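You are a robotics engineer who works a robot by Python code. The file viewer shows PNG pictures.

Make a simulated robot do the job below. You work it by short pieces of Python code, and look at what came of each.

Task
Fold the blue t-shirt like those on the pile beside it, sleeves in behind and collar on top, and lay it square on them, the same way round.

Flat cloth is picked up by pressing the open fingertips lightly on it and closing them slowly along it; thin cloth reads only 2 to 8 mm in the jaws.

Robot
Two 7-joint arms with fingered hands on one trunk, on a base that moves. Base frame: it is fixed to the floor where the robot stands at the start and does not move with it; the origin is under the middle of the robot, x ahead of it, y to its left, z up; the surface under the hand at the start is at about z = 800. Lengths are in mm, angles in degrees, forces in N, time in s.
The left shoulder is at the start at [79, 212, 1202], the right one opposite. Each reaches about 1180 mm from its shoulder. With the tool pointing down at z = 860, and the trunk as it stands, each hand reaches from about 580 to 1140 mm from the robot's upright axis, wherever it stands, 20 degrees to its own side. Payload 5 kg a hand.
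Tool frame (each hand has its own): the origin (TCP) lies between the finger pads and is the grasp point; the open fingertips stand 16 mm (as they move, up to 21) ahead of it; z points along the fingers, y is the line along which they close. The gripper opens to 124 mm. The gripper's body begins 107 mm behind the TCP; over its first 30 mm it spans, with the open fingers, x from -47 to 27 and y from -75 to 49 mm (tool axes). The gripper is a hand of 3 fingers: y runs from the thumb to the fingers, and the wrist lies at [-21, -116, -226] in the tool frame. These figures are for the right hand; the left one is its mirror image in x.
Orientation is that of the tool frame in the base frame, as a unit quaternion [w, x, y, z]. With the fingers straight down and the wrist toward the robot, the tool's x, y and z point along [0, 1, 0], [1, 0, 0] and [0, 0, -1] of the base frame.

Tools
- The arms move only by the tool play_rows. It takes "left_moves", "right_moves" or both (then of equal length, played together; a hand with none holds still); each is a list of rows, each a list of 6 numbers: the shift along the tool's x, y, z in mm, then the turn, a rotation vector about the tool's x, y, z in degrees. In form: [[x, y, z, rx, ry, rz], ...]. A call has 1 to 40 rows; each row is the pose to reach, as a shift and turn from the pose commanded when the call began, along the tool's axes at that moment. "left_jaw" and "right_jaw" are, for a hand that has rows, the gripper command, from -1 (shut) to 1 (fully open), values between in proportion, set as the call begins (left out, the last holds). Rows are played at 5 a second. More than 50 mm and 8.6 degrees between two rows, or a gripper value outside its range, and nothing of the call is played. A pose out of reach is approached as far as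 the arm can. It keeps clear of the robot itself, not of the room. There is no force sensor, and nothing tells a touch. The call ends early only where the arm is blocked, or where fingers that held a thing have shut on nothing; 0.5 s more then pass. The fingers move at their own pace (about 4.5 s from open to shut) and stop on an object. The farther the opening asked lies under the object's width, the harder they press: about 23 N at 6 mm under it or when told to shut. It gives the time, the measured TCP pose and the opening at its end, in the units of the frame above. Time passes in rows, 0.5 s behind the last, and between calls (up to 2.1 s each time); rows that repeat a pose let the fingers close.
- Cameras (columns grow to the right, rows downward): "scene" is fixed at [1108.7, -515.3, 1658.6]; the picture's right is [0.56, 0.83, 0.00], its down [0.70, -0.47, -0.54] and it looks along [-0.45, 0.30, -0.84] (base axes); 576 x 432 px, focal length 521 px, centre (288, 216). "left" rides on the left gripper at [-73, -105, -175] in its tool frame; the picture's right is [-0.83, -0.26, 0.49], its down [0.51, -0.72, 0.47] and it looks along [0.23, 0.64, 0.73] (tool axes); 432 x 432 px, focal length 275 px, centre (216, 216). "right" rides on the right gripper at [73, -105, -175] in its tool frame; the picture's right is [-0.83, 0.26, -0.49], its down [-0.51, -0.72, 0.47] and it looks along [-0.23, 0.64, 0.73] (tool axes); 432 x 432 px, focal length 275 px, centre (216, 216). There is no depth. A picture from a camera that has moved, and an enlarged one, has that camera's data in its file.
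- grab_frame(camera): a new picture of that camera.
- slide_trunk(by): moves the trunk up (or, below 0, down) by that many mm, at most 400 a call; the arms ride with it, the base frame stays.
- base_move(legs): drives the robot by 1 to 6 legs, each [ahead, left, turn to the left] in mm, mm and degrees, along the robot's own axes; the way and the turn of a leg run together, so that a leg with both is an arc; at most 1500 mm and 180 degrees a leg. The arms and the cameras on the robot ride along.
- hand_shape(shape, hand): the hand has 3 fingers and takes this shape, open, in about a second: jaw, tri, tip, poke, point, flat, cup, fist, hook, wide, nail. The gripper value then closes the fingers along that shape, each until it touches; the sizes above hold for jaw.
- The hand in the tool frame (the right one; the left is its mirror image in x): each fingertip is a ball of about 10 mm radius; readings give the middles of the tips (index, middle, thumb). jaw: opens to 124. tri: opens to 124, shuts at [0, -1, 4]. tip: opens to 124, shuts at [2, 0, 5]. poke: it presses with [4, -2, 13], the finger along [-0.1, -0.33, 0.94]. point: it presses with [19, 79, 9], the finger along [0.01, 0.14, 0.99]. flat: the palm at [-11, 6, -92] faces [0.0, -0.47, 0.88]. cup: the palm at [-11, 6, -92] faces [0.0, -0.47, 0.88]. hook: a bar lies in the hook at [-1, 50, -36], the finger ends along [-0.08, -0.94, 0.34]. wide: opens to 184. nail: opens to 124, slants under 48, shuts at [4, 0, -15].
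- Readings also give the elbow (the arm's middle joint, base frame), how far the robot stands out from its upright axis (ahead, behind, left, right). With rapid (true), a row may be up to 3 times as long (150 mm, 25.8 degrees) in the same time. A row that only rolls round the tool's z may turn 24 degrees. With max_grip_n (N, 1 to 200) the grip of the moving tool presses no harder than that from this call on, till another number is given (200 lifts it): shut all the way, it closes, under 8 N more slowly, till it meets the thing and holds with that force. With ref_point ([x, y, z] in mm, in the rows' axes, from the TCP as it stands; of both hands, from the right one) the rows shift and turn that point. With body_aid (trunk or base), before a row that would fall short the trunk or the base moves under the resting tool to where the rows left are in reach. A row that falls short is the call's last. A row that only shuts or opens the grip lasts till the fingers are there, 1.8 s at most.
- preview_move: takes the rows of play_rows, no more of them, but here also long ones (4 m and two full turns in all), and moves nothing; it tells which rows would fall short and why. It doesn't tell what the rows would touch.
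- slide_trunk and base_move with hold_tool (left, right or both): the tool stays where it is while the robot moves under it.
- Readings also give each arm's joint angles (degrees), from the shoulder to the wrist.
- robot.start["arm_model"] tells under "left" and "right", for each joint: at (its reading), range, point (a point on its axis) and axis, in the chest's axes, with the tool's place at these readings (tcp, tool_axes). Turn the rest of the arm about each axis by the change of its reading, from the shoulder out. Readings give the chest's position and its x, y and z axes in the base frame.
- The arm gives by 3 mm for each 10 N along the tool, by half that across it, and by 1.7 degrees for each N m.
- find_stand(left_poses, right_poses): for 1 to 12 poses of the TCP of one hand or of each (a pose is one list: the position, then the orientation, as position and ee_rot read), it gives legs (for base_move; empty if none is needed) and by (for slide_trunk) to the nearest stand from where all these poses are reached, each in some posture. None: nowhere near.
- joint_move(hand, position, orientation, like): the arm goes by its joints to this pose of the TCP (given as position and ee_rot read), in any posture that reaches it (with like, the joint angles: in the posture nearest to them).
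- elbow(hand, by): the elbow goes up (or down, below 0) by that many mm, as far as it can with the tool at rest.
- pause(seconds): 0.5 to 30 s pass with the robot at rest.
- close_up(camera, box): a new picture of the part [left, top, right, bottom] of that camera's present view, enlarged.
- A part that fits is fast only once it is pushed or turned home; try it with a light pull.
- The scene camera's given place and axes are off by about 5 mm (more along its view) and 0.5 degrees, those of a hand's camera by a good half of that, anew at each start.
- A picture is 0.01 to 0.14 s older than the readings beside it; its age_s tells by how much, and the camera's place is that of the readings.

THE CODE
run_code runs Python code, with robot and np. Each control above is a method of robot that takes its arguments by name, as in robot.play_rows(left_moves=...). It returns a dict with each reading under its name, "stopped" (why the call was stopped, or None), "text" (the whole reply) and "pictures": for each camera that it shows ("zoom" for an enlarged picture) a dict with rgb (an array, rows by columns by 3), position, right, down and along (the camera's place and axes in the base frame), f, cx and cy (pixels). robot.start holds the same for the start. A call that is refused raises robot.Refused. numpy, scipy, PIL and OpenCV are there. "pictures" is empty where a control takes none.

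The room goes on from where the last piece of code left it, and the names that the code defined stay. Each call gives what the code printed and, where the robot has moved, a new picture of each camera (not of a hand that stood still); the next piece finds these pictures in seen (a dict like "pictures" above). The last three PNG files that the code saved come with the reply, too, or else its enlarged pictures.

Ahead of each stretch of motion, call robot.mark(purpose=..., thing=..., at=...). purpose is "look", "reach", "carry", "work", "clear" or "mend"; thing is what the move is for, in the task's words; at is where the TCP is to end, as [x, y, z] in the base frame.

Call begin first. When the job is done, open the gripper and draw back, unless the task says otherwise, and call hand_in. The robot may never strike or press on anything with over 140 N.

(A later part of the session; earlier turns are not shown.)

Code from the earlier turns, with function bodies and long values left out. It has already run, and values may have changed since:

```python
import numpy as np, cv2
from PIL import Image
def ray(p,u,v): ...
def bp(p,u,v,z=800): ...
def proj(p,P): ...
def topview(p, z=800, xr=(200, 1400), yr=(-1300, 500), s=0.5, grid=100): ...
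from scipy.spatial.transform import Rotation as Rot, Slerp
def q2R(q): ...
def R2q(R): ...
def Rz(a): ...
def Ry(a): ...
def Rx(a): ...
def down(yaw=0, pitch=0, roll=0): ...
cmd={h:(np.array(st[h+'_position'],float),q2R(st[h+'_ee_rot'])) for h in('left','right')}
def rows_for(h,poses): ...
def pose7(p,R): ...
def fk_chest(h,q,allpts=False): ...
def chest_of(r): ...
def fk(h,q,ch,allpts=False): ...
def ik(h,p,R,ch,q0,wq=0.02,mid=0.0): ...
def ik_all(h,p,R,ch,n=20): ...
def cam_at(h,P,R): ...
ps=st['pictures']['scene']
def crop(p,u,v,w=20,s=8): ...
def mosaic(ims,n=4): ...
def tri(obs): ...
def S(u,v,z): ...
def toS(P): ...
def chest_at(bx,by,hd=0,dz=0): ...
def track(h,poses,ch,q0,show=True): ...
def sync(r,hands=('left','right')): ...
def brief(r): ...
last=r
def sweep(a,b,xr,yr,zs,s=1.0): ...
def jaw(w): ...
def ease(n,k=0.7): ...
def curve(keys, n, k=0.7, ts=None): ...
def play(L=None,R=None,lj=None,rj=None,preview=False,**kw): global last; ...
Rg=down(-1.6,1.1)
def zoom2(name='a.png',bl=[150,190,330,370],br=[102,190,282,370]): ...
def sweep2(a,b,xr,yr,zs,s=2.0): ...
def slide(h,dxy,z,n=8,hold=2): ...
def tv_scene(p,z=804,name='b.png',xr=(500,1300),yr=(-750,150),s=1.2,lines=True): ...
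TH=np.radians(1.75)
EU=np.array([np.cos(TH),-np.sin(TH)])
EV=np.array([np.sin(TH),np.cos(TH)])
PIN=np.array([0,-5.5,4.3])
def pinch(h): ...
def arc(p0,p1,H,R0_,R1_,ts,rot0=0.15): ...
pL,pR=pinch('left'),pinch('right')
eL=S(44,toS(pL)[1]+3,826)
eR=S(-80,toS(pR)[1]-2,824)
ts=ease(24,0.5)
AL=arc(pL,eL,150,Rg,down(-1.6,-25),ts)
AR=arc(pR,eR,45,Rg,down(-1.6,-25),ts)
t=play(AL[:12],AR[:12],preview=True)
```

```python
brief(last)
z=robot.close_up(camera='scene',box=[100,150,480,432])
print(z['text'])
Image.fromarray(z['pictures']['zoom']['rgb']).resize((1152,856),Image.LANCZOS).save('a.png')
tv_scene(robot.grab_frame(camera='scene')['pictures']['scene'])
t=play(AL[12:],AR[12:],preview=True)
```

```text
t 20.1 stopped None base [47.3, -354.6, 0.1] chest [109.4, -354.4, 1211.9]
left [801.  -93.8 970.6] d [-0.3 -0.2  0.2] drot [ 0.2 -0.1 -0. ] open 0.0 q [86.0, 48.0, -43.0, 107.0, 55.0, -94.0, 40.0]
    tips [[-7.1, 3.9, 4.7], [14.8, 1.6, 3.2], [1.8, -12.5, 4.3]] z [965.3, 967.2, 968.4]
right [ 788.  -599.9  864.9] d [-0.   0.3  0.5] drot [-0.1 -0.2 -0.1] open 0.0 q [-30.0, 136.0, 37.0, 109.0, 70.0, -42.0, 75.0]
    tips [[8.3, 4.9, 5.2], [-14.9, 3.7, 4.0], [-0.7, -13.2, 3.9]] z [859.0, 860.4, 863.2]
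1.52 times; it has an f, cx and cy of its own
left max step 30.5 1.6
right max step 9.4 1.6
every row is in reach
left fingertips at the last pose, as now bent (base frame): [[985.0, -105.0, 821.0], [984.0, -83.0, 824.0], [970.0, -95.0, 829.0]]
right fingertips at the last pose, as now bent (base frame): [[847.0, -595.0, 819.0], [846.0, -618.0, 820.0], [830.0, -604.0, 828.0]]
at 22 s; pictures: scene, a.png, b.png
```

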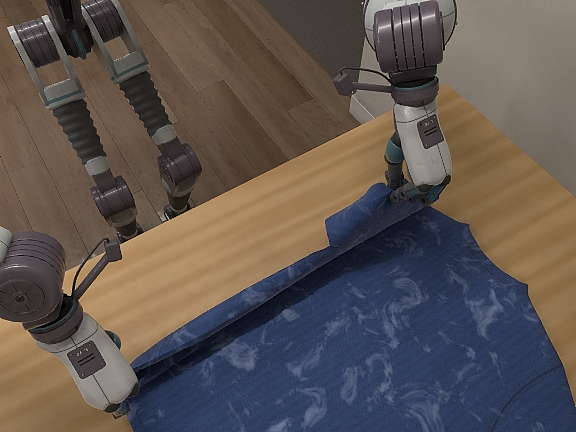

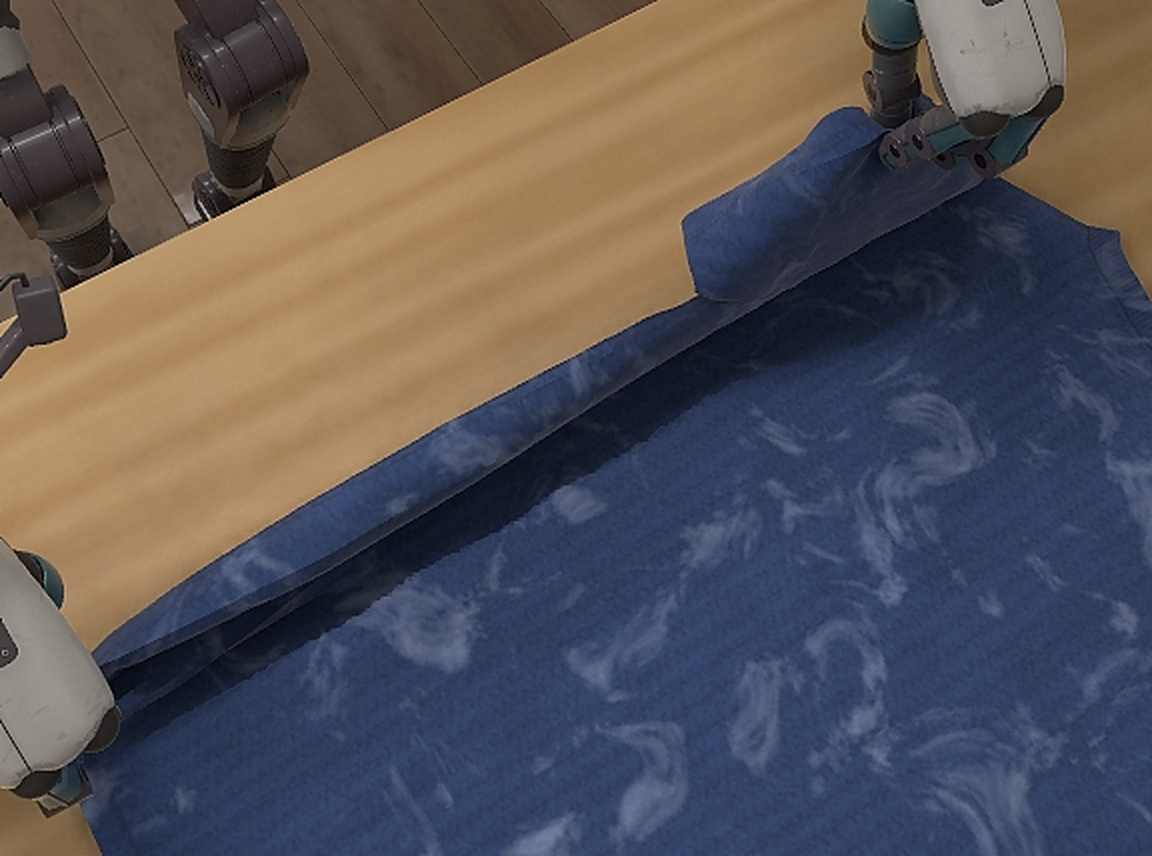

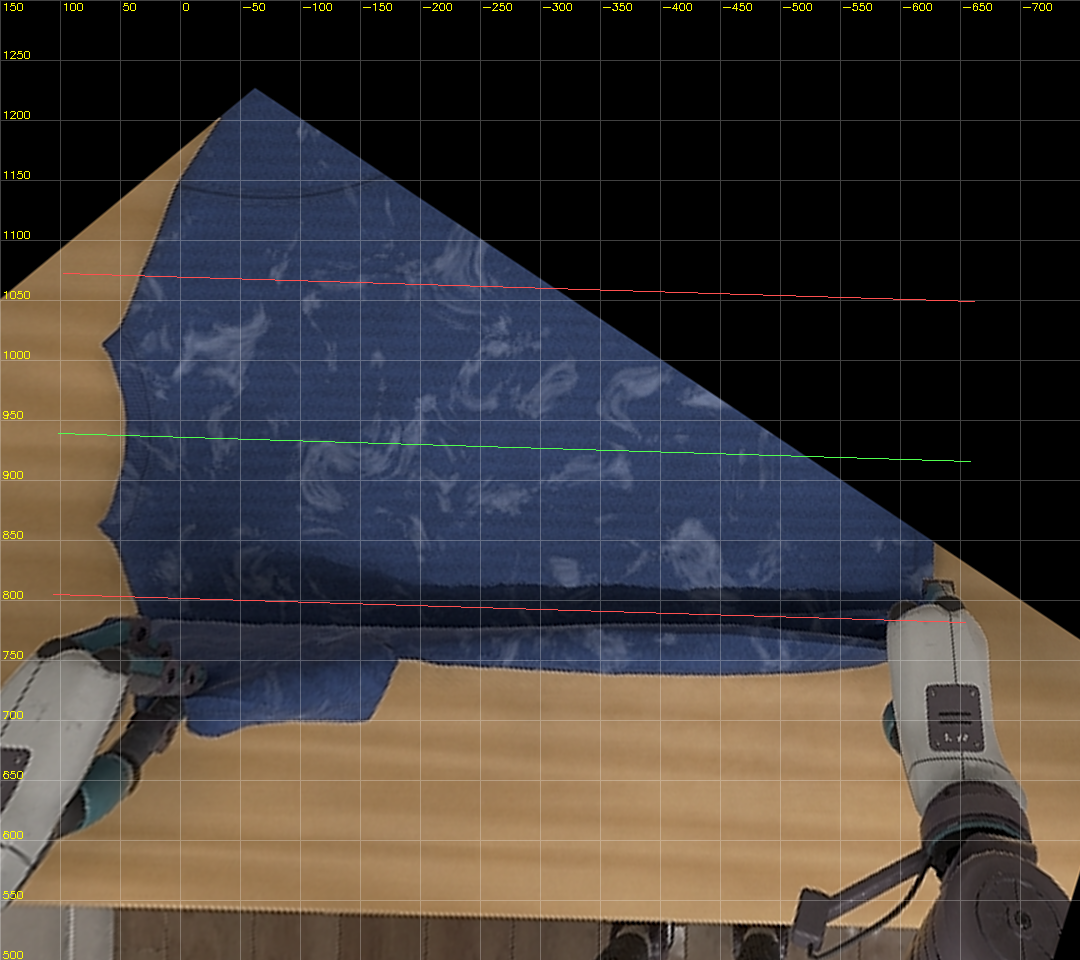

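```python
robot.mark(purpose='work',thing='blue t-shirt (fold near side and sleeve in)',at=AL[-1][0].tolist())
r=play(AL[12:],AR[12:]); zoom2(bl=[120,150,380,410],br=[52,150,312,410])
tv_scene(robot.grab_frame(camera='scene')['pictures']['scene'])
```

```text
t 24.4 stopped None base [47.4, -354.6, 0.1] chest [110.1, -354.5, 1211.9]
left [983.  -98.3 826.8] d [-0.5 -0.6 -0.8] drot [ 0.2 -0.1 -0. ] open 0.0 q [97.0, 24.0, -52.0, 52.0, 53.0, -86.0, 16.0]
    tips [[-7.1, 3.9, 4.7], [14.8, 1.6, 3.2], [1.8, -12.5, 4.3]] z [820.9, 823.3, 828.2]
right [ 844.6 -603.4  824.8] d [ 0.6 -0.4 -0.8] drot [ 0.1 -0.  -0.2] open 0.0 q [-44.0, 141.0, 48.0, 87.0, 97.0, -52.0, 46.0]
    tips [[8.3, 4.9, 5.2], [-15.5, 2.9, 4.7], [-0.7, -13.2, 3.9]] z [818.0, 819.3, 826.8]
at 25 s; pictures: scene, right, left, a.png, b.png
```

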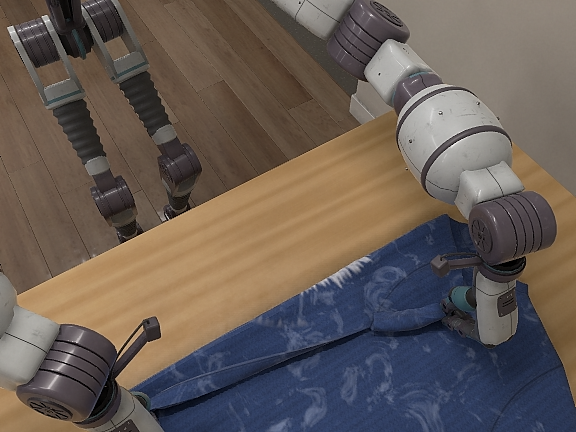

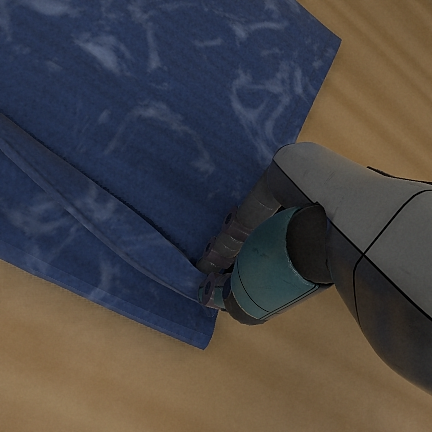

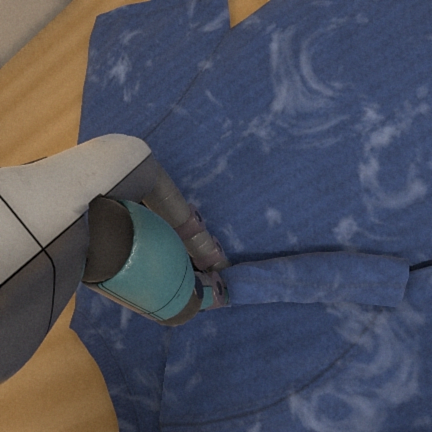

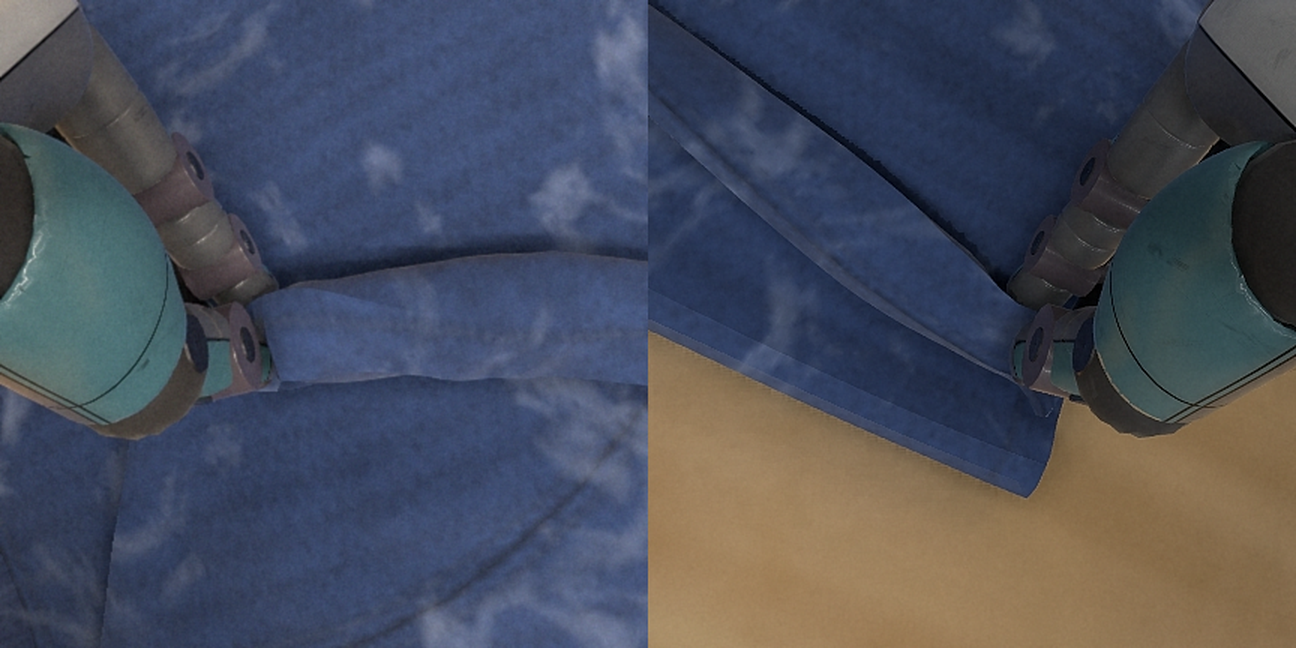

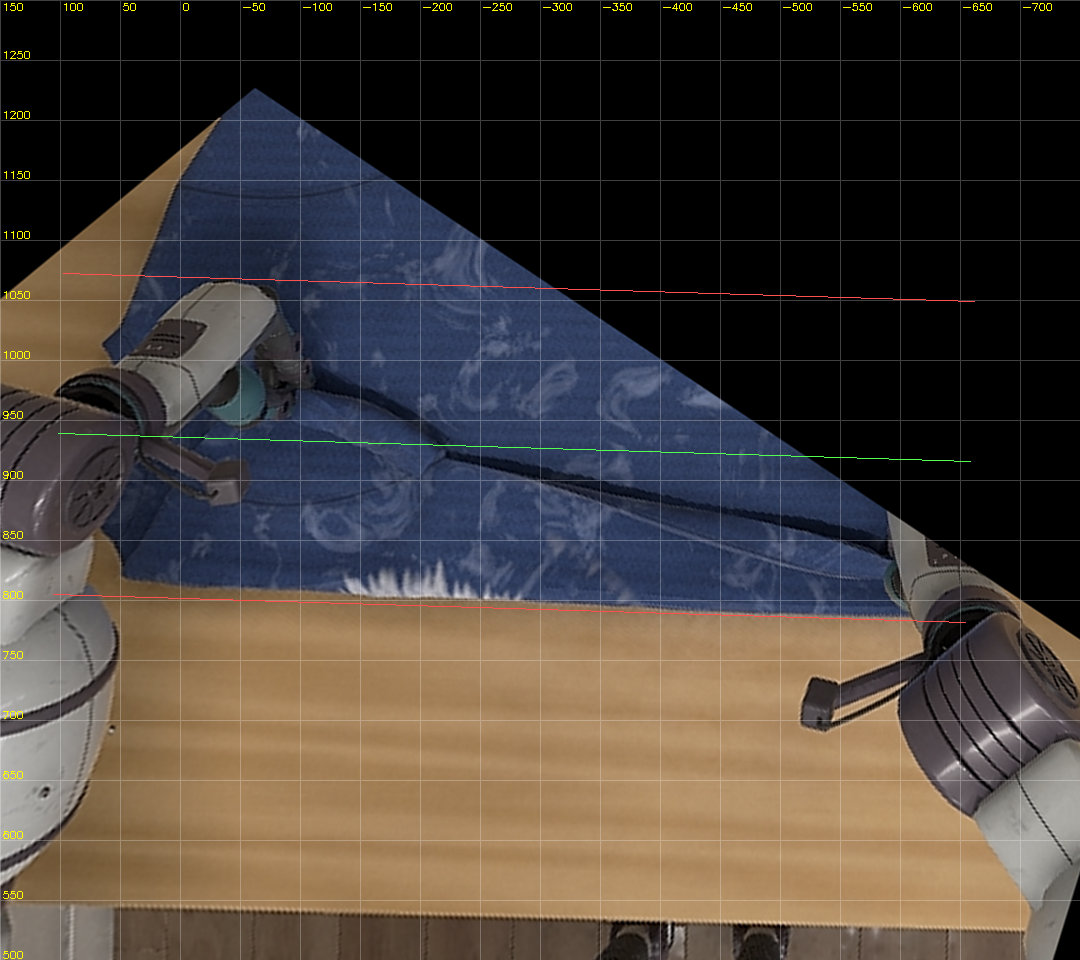

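```python
p,Rr=cmd['left']; q=p.copy(); q[:2]-=EU*22; q[2]+=2
r=play(curve([cmd['left'],(q,Rr)],3),None)
mid=robot.grab_frame(camera='scene')['pictures']['scene']
def rel_path(h,steps,Rend=None):
    p,Rr=cmd[h]; out=[]; n=len(steps)
    sl=Slerp([0,1],Rot.from_matrix([Rr,Rr if Rend is None else Rend]))
    for i,(du,dv,dz) in enumerate(steps):
        q=p.copy(); q[:2]+=EU*du+EV*dv; q[2]+=dz; out.append((q,sl((i+1)/n).as_matrix()))
    return out
steps=[(1,0,1),(3,0,3),(5,0,5),(8,0,8),(11,0,11),(15,0,15),(20,0,22),(27,0,32),(35,0,46),(44,0,62),(52,0,76),(57,0,84)]
L=rel_path('left',steps,down(-1.6,-10)); R=rel_path('right',steps,down(-1.6,-10))
robot.mark(purpose='clear',thing='blue t-shirt (near flap)',at=L[-1][0].tolist())
r=play(L,R,jaw(46),jaw(46))
zoom2(bl=[120,150,380,410],br=[52,150,312,410])
tv_scene(mid,name='c.png')
tv_scene(robot.grab_frame(camera='scene')['pictures']['scene'])
```

```text
t 25.9 stopped None base [47.4, -354.6, 0.1] chest [110.0, -354.6, 1211.9]
left [961.5 -96.8 829.7] d [-0.   0.2  0.1] drot [ 0.1  0.3 -0.1] open 0.0 q [95.0, 27.0, -51.0, 58.0, 53.0, -88.0, 19.0]
    tips [[-7.1, 3.9, 4.7], [14.8, 1.6, 3.2], [1.8, -12.5, 4.3]] z [823.8, 826.2, 831.2]
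right [ 844.6 -603.6  825.2] d [ 0.6 -0.6 -0.4] drot [ 0.  -0.1 -0.1] open 0.0 q [-44.0, 141.0, 48.0, 87.0, 97.0, -52.0, 46.0]
    tips [[8.3, 4.9, 5.2], [-15.5, 2.9, 4.7], [-0.7, -13.2, 3.9]] z [818.4, 819.7, 827.2]
t 28.7 stopped None base [47.4, -354.6, 0.1] chest [109.9, -354.6, 1212.4]
left [1018.3  -99.6  914. ] d [-0.2 -0.9  0.4] drot [ 0.3  0.2 -0.1] open 45.9 q [97.0, 28.0, -49.0, 63.0, 48.0, -80.0, 20.0]
    tips [[-7.9, 32.8, 5.2], [14.8, 32.7, 4.6], [-0.1, -34.0, 3.2]] z [903.0, 903.8, 916.9]
right [ 900.8 -605.2  909.5] d [-0.2 -0.5 -0.1] drot [-0.1  0.3 -0.2] open 45.4 q [-39.0, 139.0, 52.0, 90.0, 84.0, -49.0, 54.0]
    tips [[7.1, 33.7, 4.7], [-16.4, 32.3, 4.5], [-0.1, -34.1, 2.8]] z [898.8, 899.3, 912.8]
at 29 s; pictures: scene, right, left, a.png, c.png, b.png
```

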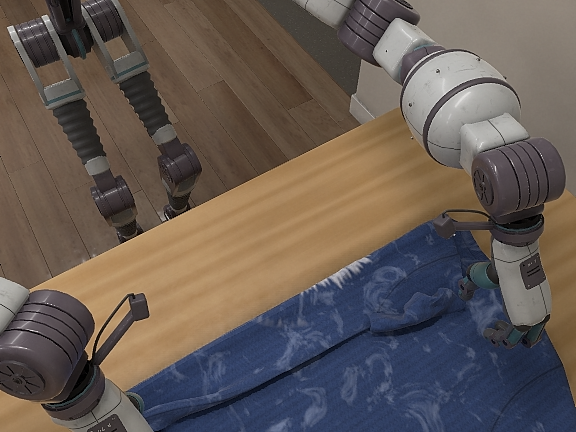

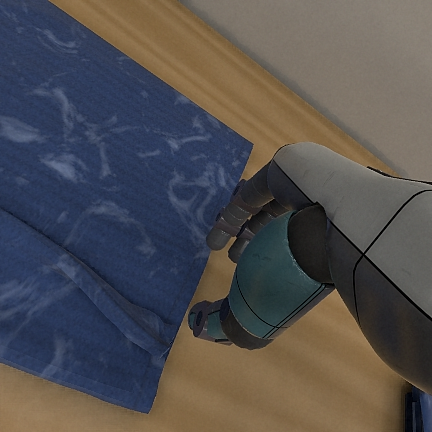

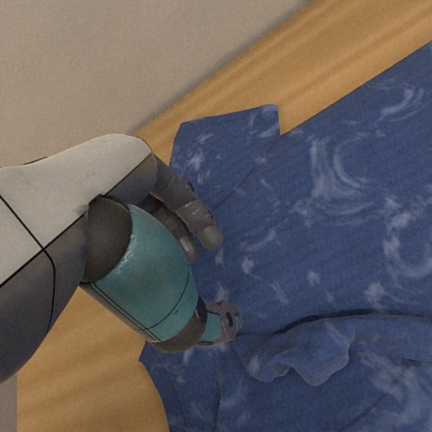

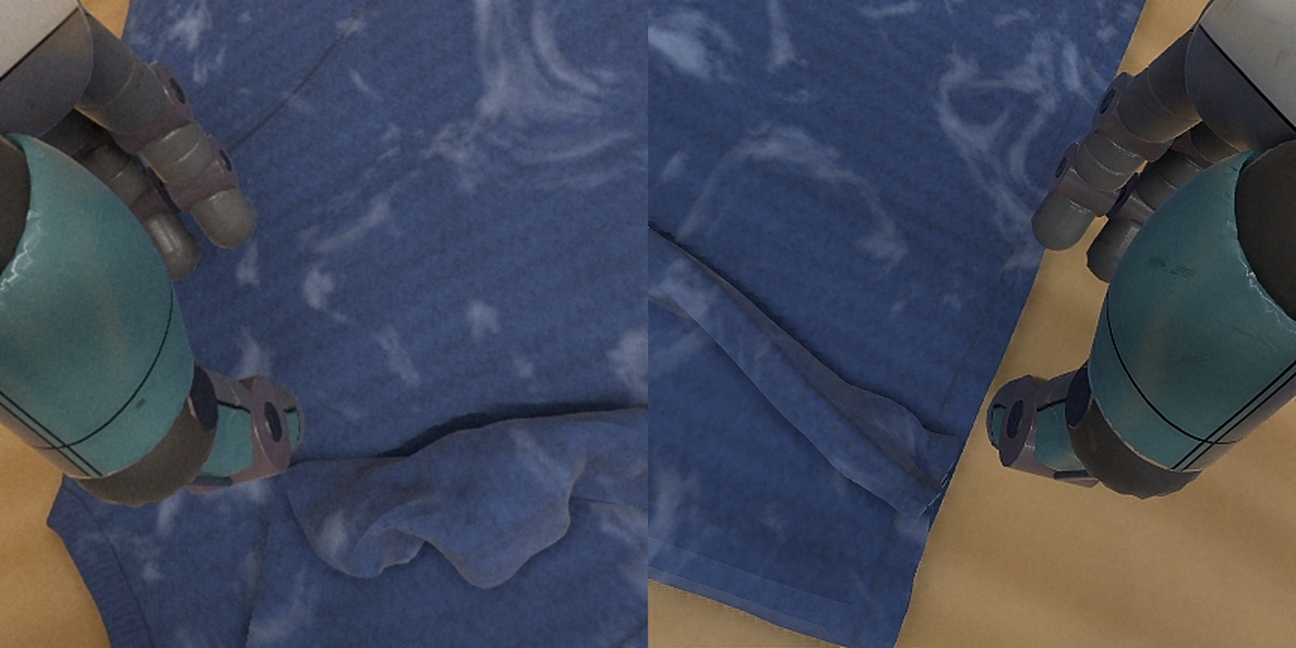

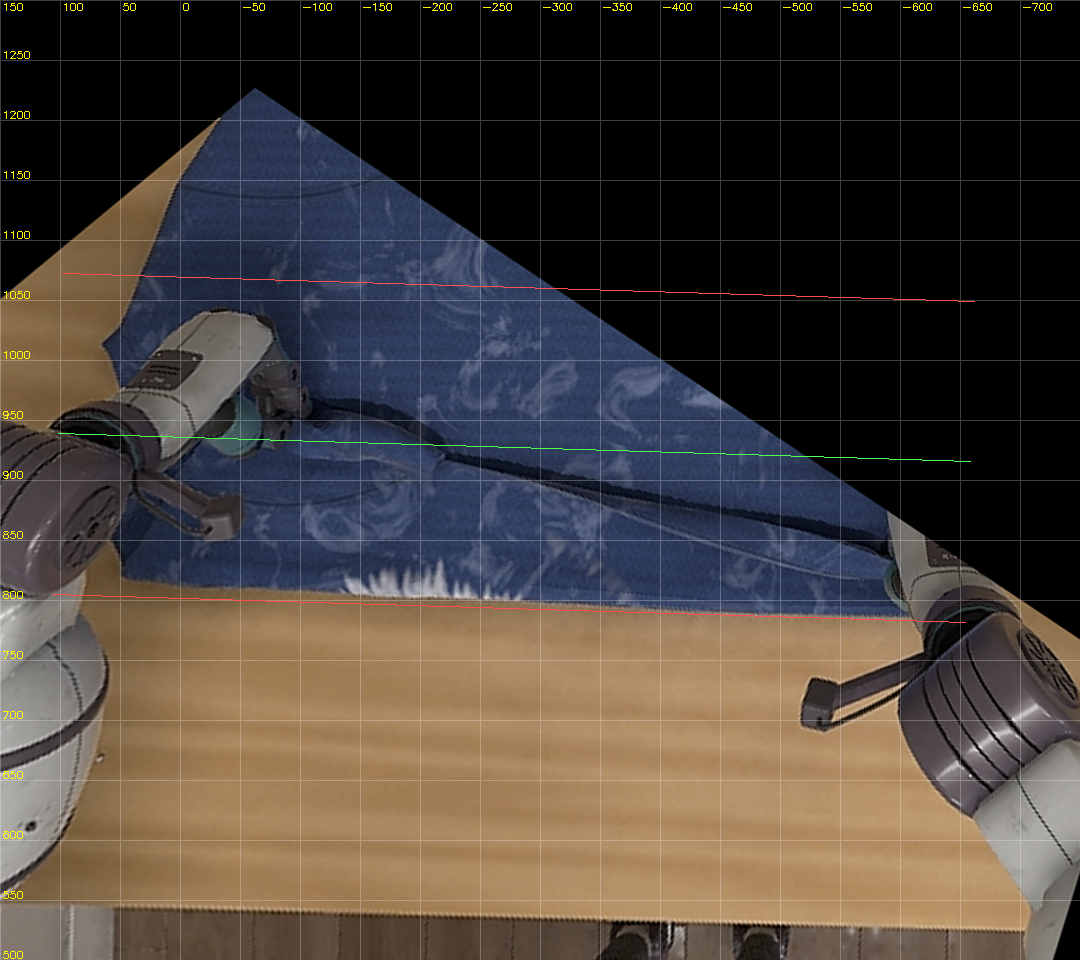

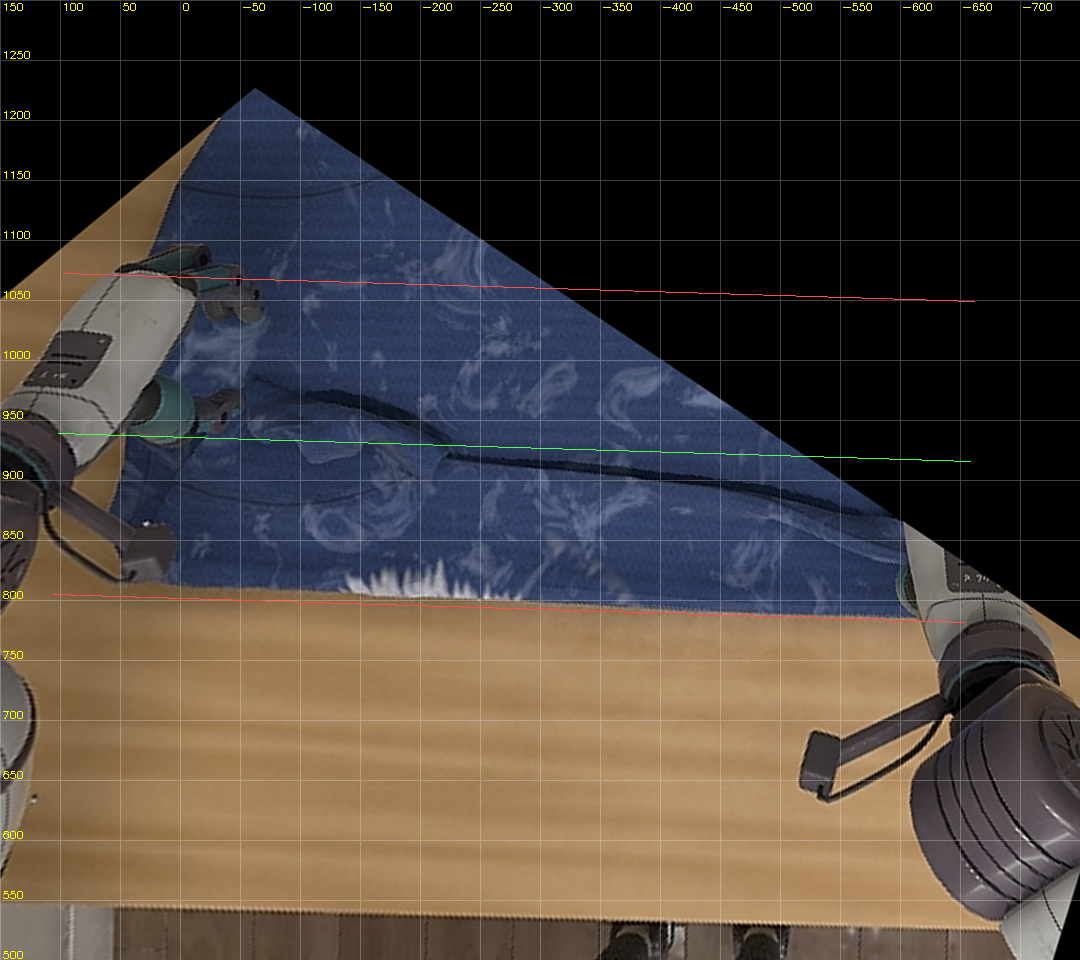

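```python
h3=dict(seen)
zs=robot.close_up(camera='scene',box=[340,240,500,360])['pictures']['zoom']
zl=robot.close_up(camera='left',box=[210,230,432,432])['pictures']['zoom']
Image.fromarray(zs['rgb']).resize((1152,864),Image.LANCZOS).save('a.png')
Image.fromarray(np.hstack([topview(zs,812,(780,1080),(-300,50),2,50),topview(zl,812,(780,1080),(-300,50),2,50)])).save('b.png')
Image.fromarray(np.hstack([topview(h3['right'],805,(750,1350),(-700,-100),1.2,50),topview(h3['left'],805,(750,1350),(-450,150),1.2,50)])).save('c.png')
```

```text
at 29 s; pictures: a.png, b.png, c.png
```

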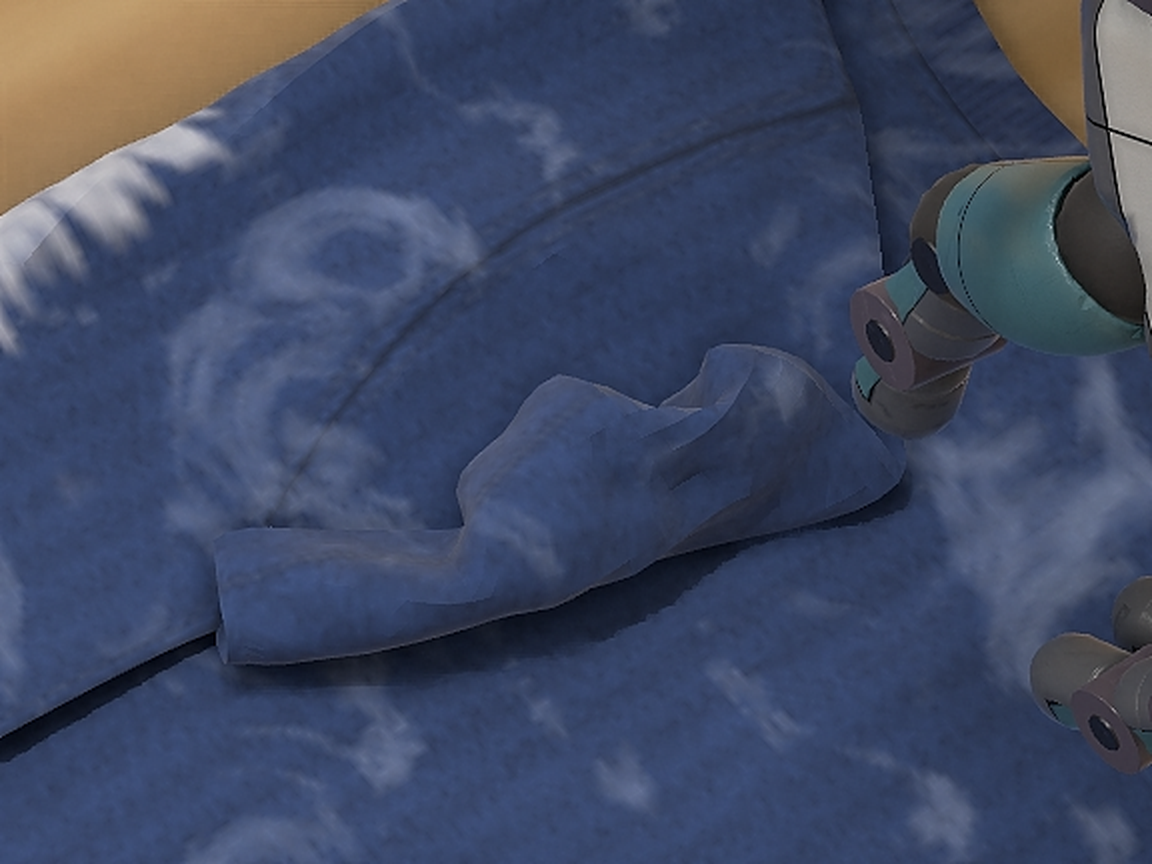

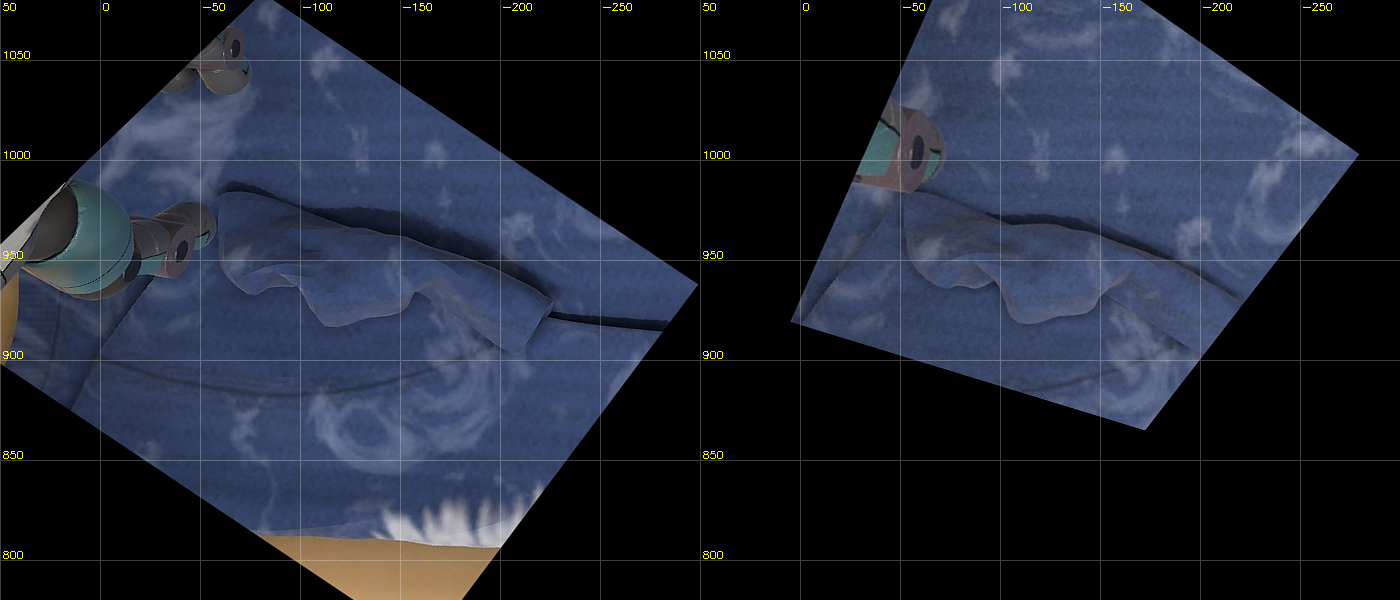

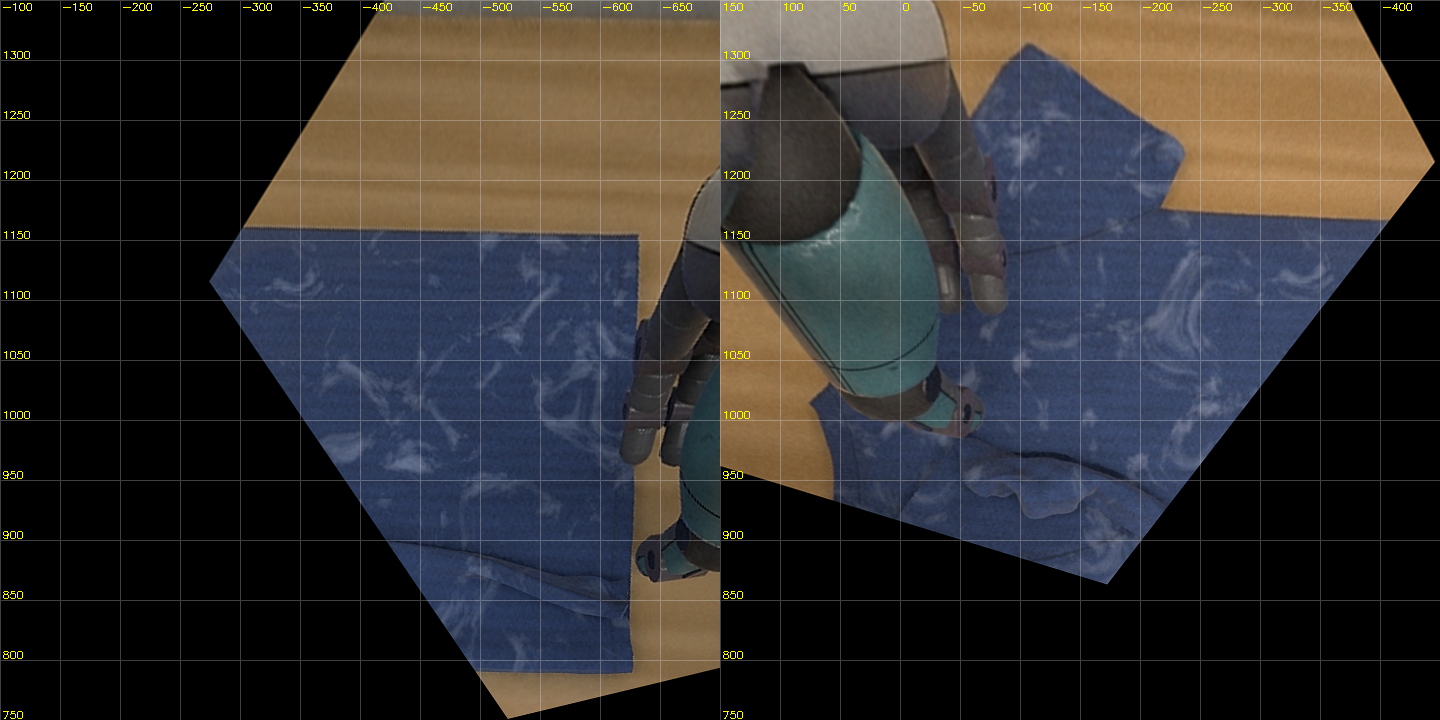

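```python
robot.mark(purpose='reach',thing='blue t-shirt (far sleeve and far hem corner)',at=[1285,-107,845])
r=robot.base_move(legs=[[180,0,0]]); last=r; sync(r); brief(r)
Rg=down(-1.75,1.1)
gL=np.array([1283,-106,845.]); gR=np.array([1134,-607,845.])
L=curve([cmd['left'],(gL,Rg)],7); R=curve([cmd['right'],(gR,Rg)],7)
t=play(L,R,preview=True)
if 'short' not in t and not r['stopped']:
    r=play(L,R,jaw(36),jaw(36))
    h4={k:robot.grab_frame(camera=k)['pictures'][k] for k in('left','right')}
    Image.fromarray(np.hstack([topview(h4['left'],804,(1100,1400),(-300,0),2,50),topview(h4['right'],804,(1000,1300),(-700,-400),2,50)])).save('b.png')
```

```text
t 30.0 stopped None base [230.0, -354.5, 0.1] chest [298.5, -354.1, 1212.2]
left [1206.   -99.8  908.7] d [0. 0. 0.] drot [0. 0. 0.] open 45.9 q [97.0, 28.0, -49.0, 63.0, 48.0, -80.0, 20.0]
    tips [[-7.9, 32.8, 5.2], [14.8, 32.7, 4.6], [-0.1, -34.0, 3.2]] z [897.6, 898.3, 911.7]
right [1088.  -606.   905.2] d [0. 0. 0.] drot [0. 0. 0.] open 45.4 q [-39.0, 138.0, 52.0, 90.0, 83.0, -48.0, 55.0]
    tips [[7.1, 33.7, 4.7], [-16.4, 32.3, 4.5], [-0.1, -34.1, 2.8]] z [894.4, 894.9, 908.6]
left max step 19.9 2.3
right max step 15.0 2.3
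every row is in reach
left fingertips at the last pose, as now bent (base frame): [[1312.0, -115.0, 846.0], [1313.0, -92.0, 846.0], [1245.0, -105.0, 846.0]]
right fingertips at the last pose, as now bent (base frame): [[1163.0, -600.0, 845.0], [1163.0, -624.0, 845.0], [1096.0, -606.0, 845.0]]
t 31.9 stopped None base [230.1, -354.5, 0.1] chest [292.8, -354.4, 1212.6]
left [1279.5 -106.5  850.6] d [-3.5 -0.5  5.6] drot [-0.1 -0.1  0.1] open 37.3 q [95.0, 23.0, -48.0, 51.0, 42.0, -61.0, 17.0]
    tips [[-8.2, 26.8, 4.8], [15.5, 27.9, 5.6], [-0.4, -27.9, 3.2]] z [846.4, 845.6, 846.8]
right [1130.2 -607.   849.5] d [-3.8  0.   4.5] drot [ 0.2 -0.4 -0. ] open 33.3 q [-45.0, 140.0, 50.0, 88.0, 62.0, -38.0, 71.0]
    tips [[8.5, 27.5, 5.4], [-15.5, 27.1, 5.6], [0.7, -28.9, 4.8]] z [844.8, 844.5, 844.0]
at 32 s; pictures: scene, right, left, b.png
```

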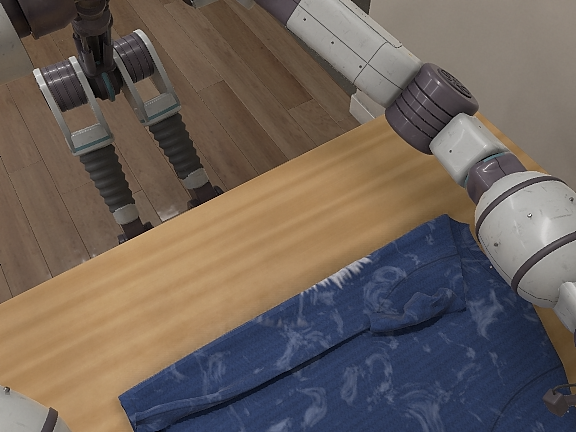

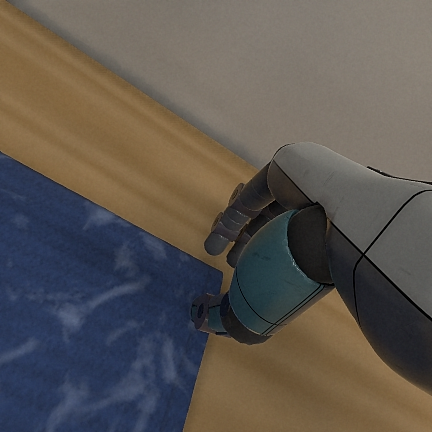

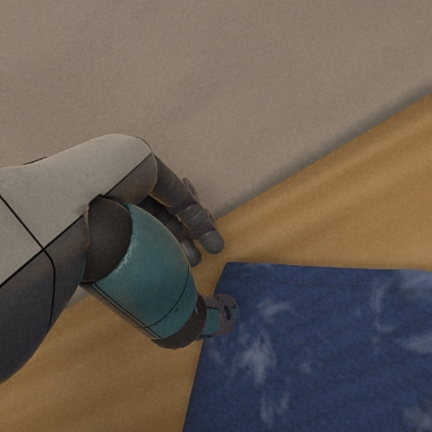

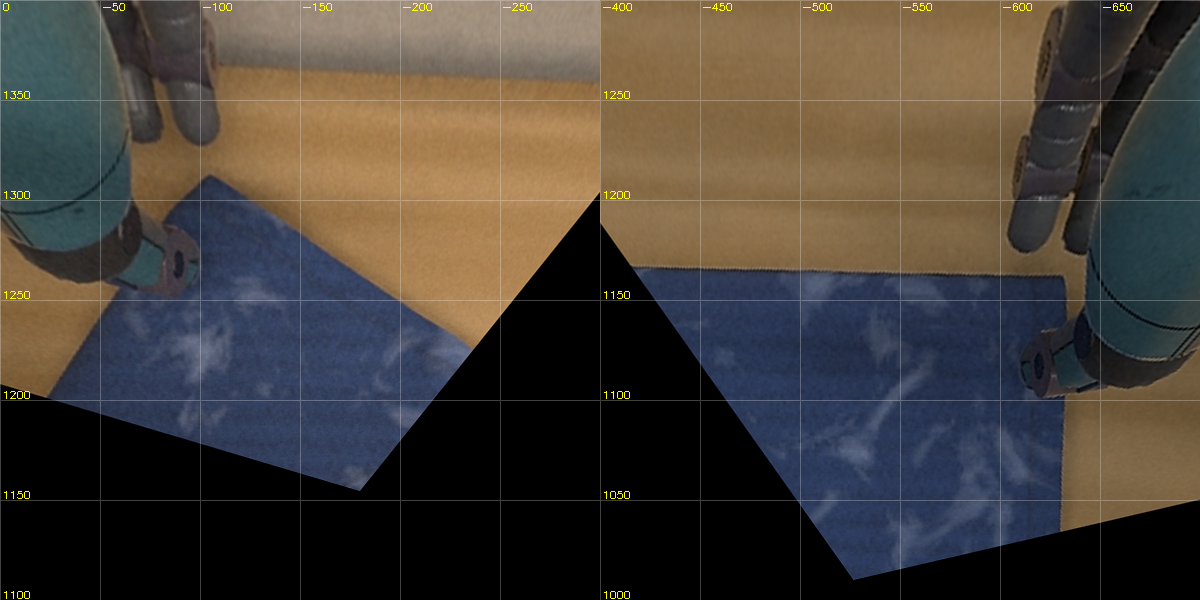

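```python
sync(last)
gL=np.array([1283,-110,812.5]); gR=np.array([1139,-608,812.5])
r=play(curve([cmd['left'],(gL,Rg)],6,k=1),curve([cmd['right'],(gR,Rg)],6,k=1))
zoom2()
```

```text
t 33.4 stopped None base [230.1, -354.5, 0.1] chest [291.6, -354.3, 1212.8]
left [1282.1 -109.8  814.7] d [-0.9  0.2  2.2] drot [-0.1 -0.2  0.1] open 37.3 q [94.0, 21.0, -48.0, 48.0, 41.0, -58.0, 16.0]
    tips [[-8.2, 26.8, 4.8], [15.5, 27.9, 5.6], [-0.4, -27.9, 3.2]] z [810.5, 809.7, 810.9]
right [1138.5 -607.8  814.6] d [-0.5  0.2  2.1] drot [-0.2  0.  -0. ] open 33.5 q [-48.0, 142.0, 50.0, 84.0, 61.0, -36.0, 72.0]
    tips [[8.5, 27.5, 5.4], [-15.5, 27.1, 5.6], [0.7, -28.9, 4.8]] z [809.7, 809.6, 809.3]
at 33 s; pictures: scene, right, left, a.png
```

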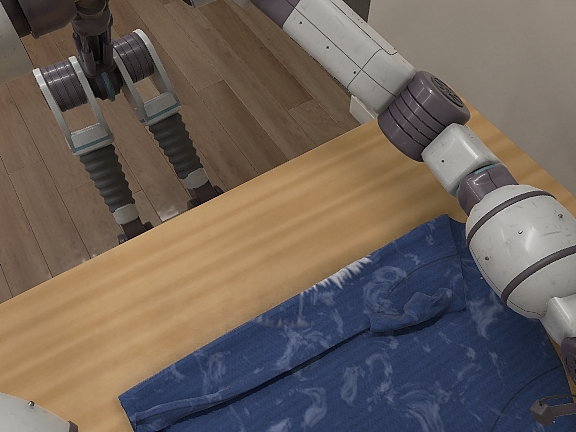

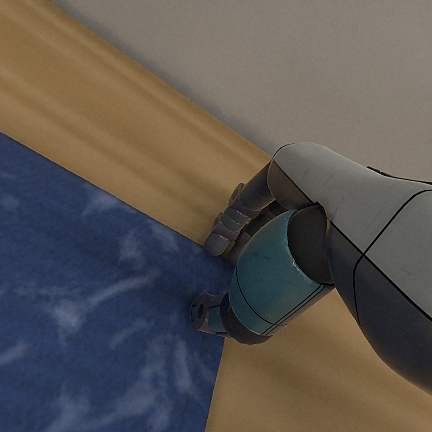

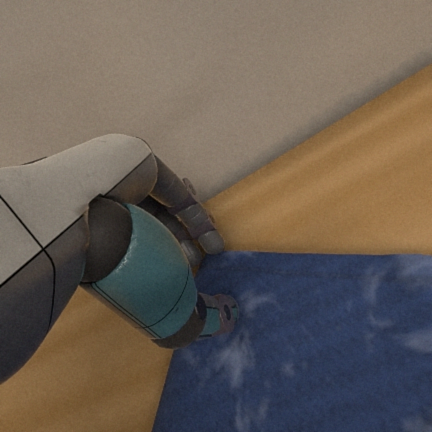

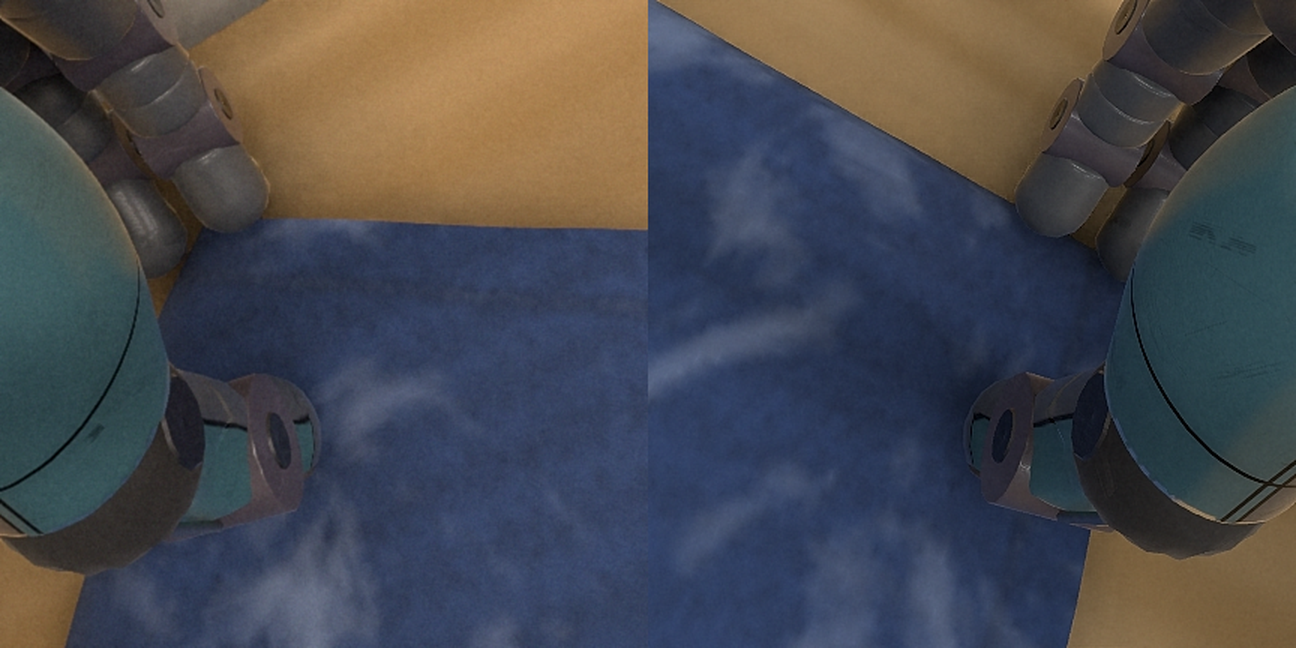

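```python
robot.mark(purpose='work',thing='blue t-shirt (pinch far sleeve and hem corner)',at=[1268,-110,812])
r=play(slide('left',-EU*15,812,n=5,hold=3),slide('right',-EU*15,812,n=5,hold=3),-1,-1)
zoom2()
sc=robot.grab_frame(camera='scene')['pictures']['scene']
for xr,yr in[((950,1050),(-380,-260)),((810,880),(-450,-280))]:
    sweep2(h3['scene'],sc,xr,yr,[804],s=1.0)
```

```text
t 35.5 stopped None base [230.1, -354.5, 0.1] chest [291.1, -354.2, 1212.8]
left [1267.  -109.4  815.2] d [-1.   0.1  3.2] drot [-0.1 -0.2  0.1] open 0.0 q [93.0, 24.0, -50.0, 53.0, 41.0, -59.0, 19.0]
    tips [[-8.4, 7.3, 5.9], [14.9, 3.5, 6.5], [-0.5, -11.9, 4.7]] z [809.5, 808.7, 810.2]
right [1123.2 -606.5  814.4] d [-0.8  1.   2.4] drot [-0.1 -0.  -0. ] open 0.0 q [-48.0, 141.0, 49.0, 87.0, 59.0, -37.0, 74.0]
    tips [[4.9, 0.4, 4.8], [-16.1, 2.1, 4.3], [-2.4, -10.6, 4.0]] z [809.6, 810.2, 810.2]
804 0.87 0.92 dx -1.0 dy 2.0
804 0.81 0.99 dx -2.0 dy 3.0
at 36 s; pictures: scene, right, left, a.png
```

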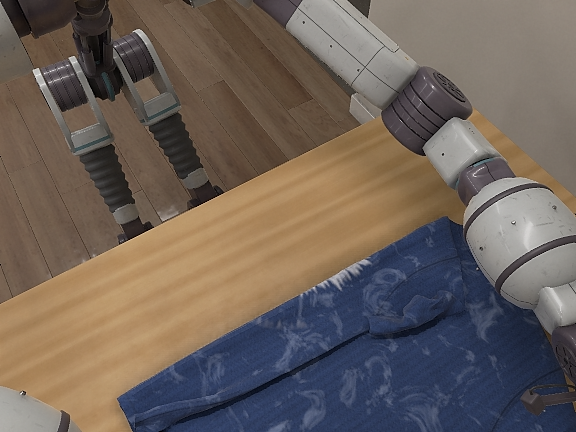

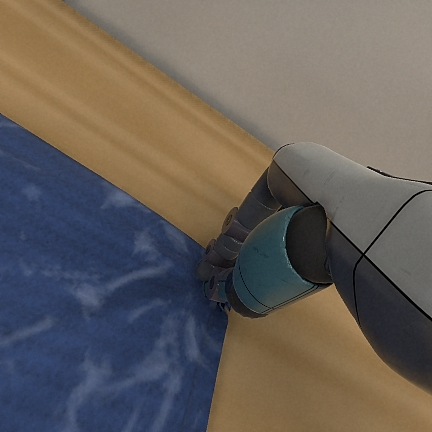

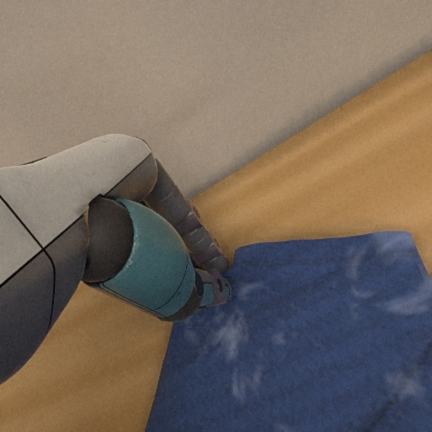

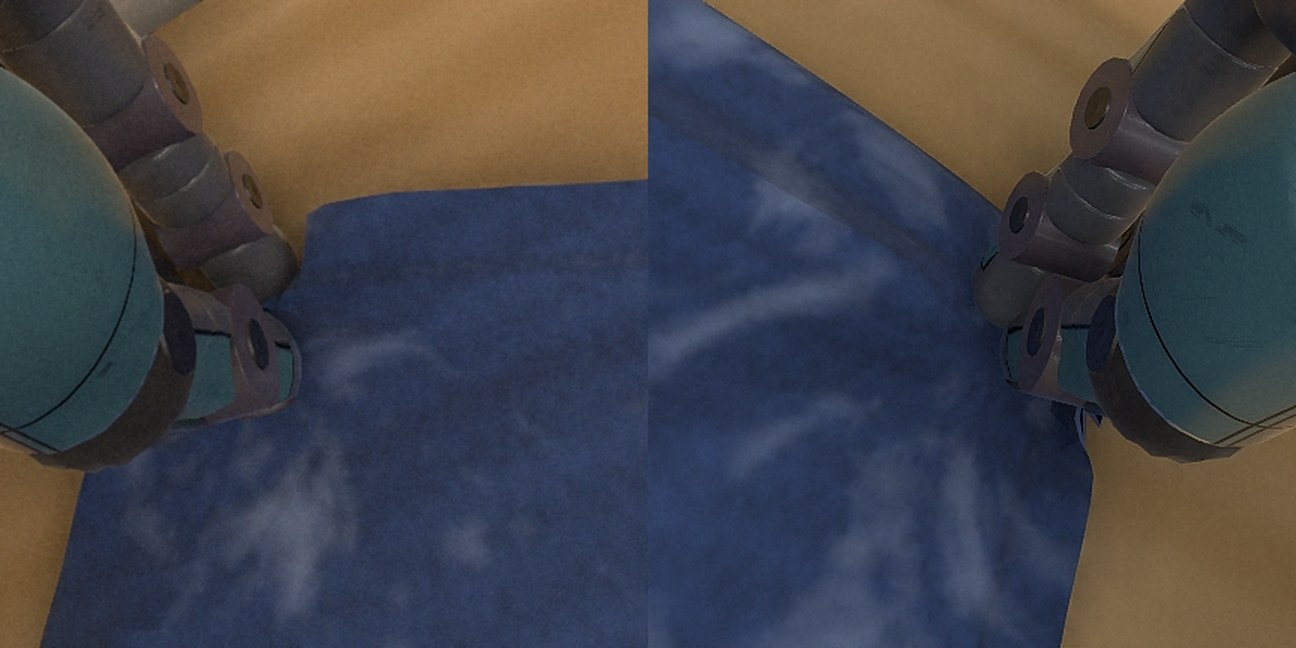

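```python
O=np.array([918,-630.5])
PIN=np.array([0,-4.5,4.8])
pL,pR=pinch('left'),pinch('right'); pL[2]+=2; pR[2]+=2; print(toS(pL),toS(pR))
eL=S(-22,toS(pL)[1]+3,836); eR=S(93,toS(pR)[1]-2,824)
ts=ease(24,0.5)
AL=arc(pL,eL,140,Rg,down(-1.75,25),ts); AR=arc(pR,eR,42,Rg,down(-1.75,25),ts)
t=play(AL,AR,preview=True)
if 'short' not in t:
    robot.mark(purpose='work',thing='blue t-shirt (fold far side and sleeve in)',at=AL[-1][0].tolist())
    r=play(AL[:6],AR[:6]); zoom2(bl=[120,150,380,410],br=[52,150,312,410])
```

```text
[329.52744155 531.40379135] [200.80278405  29.23851721]
left max step 29.8 1.5
right max step 9.4 1.5
every row is in reach
left fingertips at the last pose, as now bent (base frame): [[923.0, -100.0, 838.0], [918.0, -79.0, 837.0], [905.0, -94.0, 832.0]]
right fingertips at the last pose, as now bent (base frame): [[1017.0, -598.0, 827.0], [1016.0, -622.0, 827.0], [1009.0, -609.0, 825.0]]
t 38.3 stopped None base [230.1, -354.5, 0.1] chest [293.1, -354.2, 1214.0]
left [1234.7 -108.6  897.4] d [-0.2 -0.4 -0.9] drot [-0.2 -0.2 -0.3] open 0.0 q [92.0, 29.0, -47.0, 67.0, 41.0, -68.0, 24.0]
    tips [[-5.0, 7.6, 6.4], [16.5, 1.5, 4.9], [0.5, -11.6, 4.0]] z [891.4, 892.5, 892.9]
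right [1113.8 -607.4  839.1] d [ 0.   0.  -0.9] drot [-0.3  0.2  0. ] open 0.0 q [-46.0, 138.0, 50.0, 91.0, 56.0, -40.0, 75.0]
    tips [[9.4, 6.2, 4.6], [-16.2, 6.3, 4.4], [-2.1, -7.9, 3.5]] z [834.7, 835.0, 835.3]
at 39 s; pictures: scene, right, left, a.png
```

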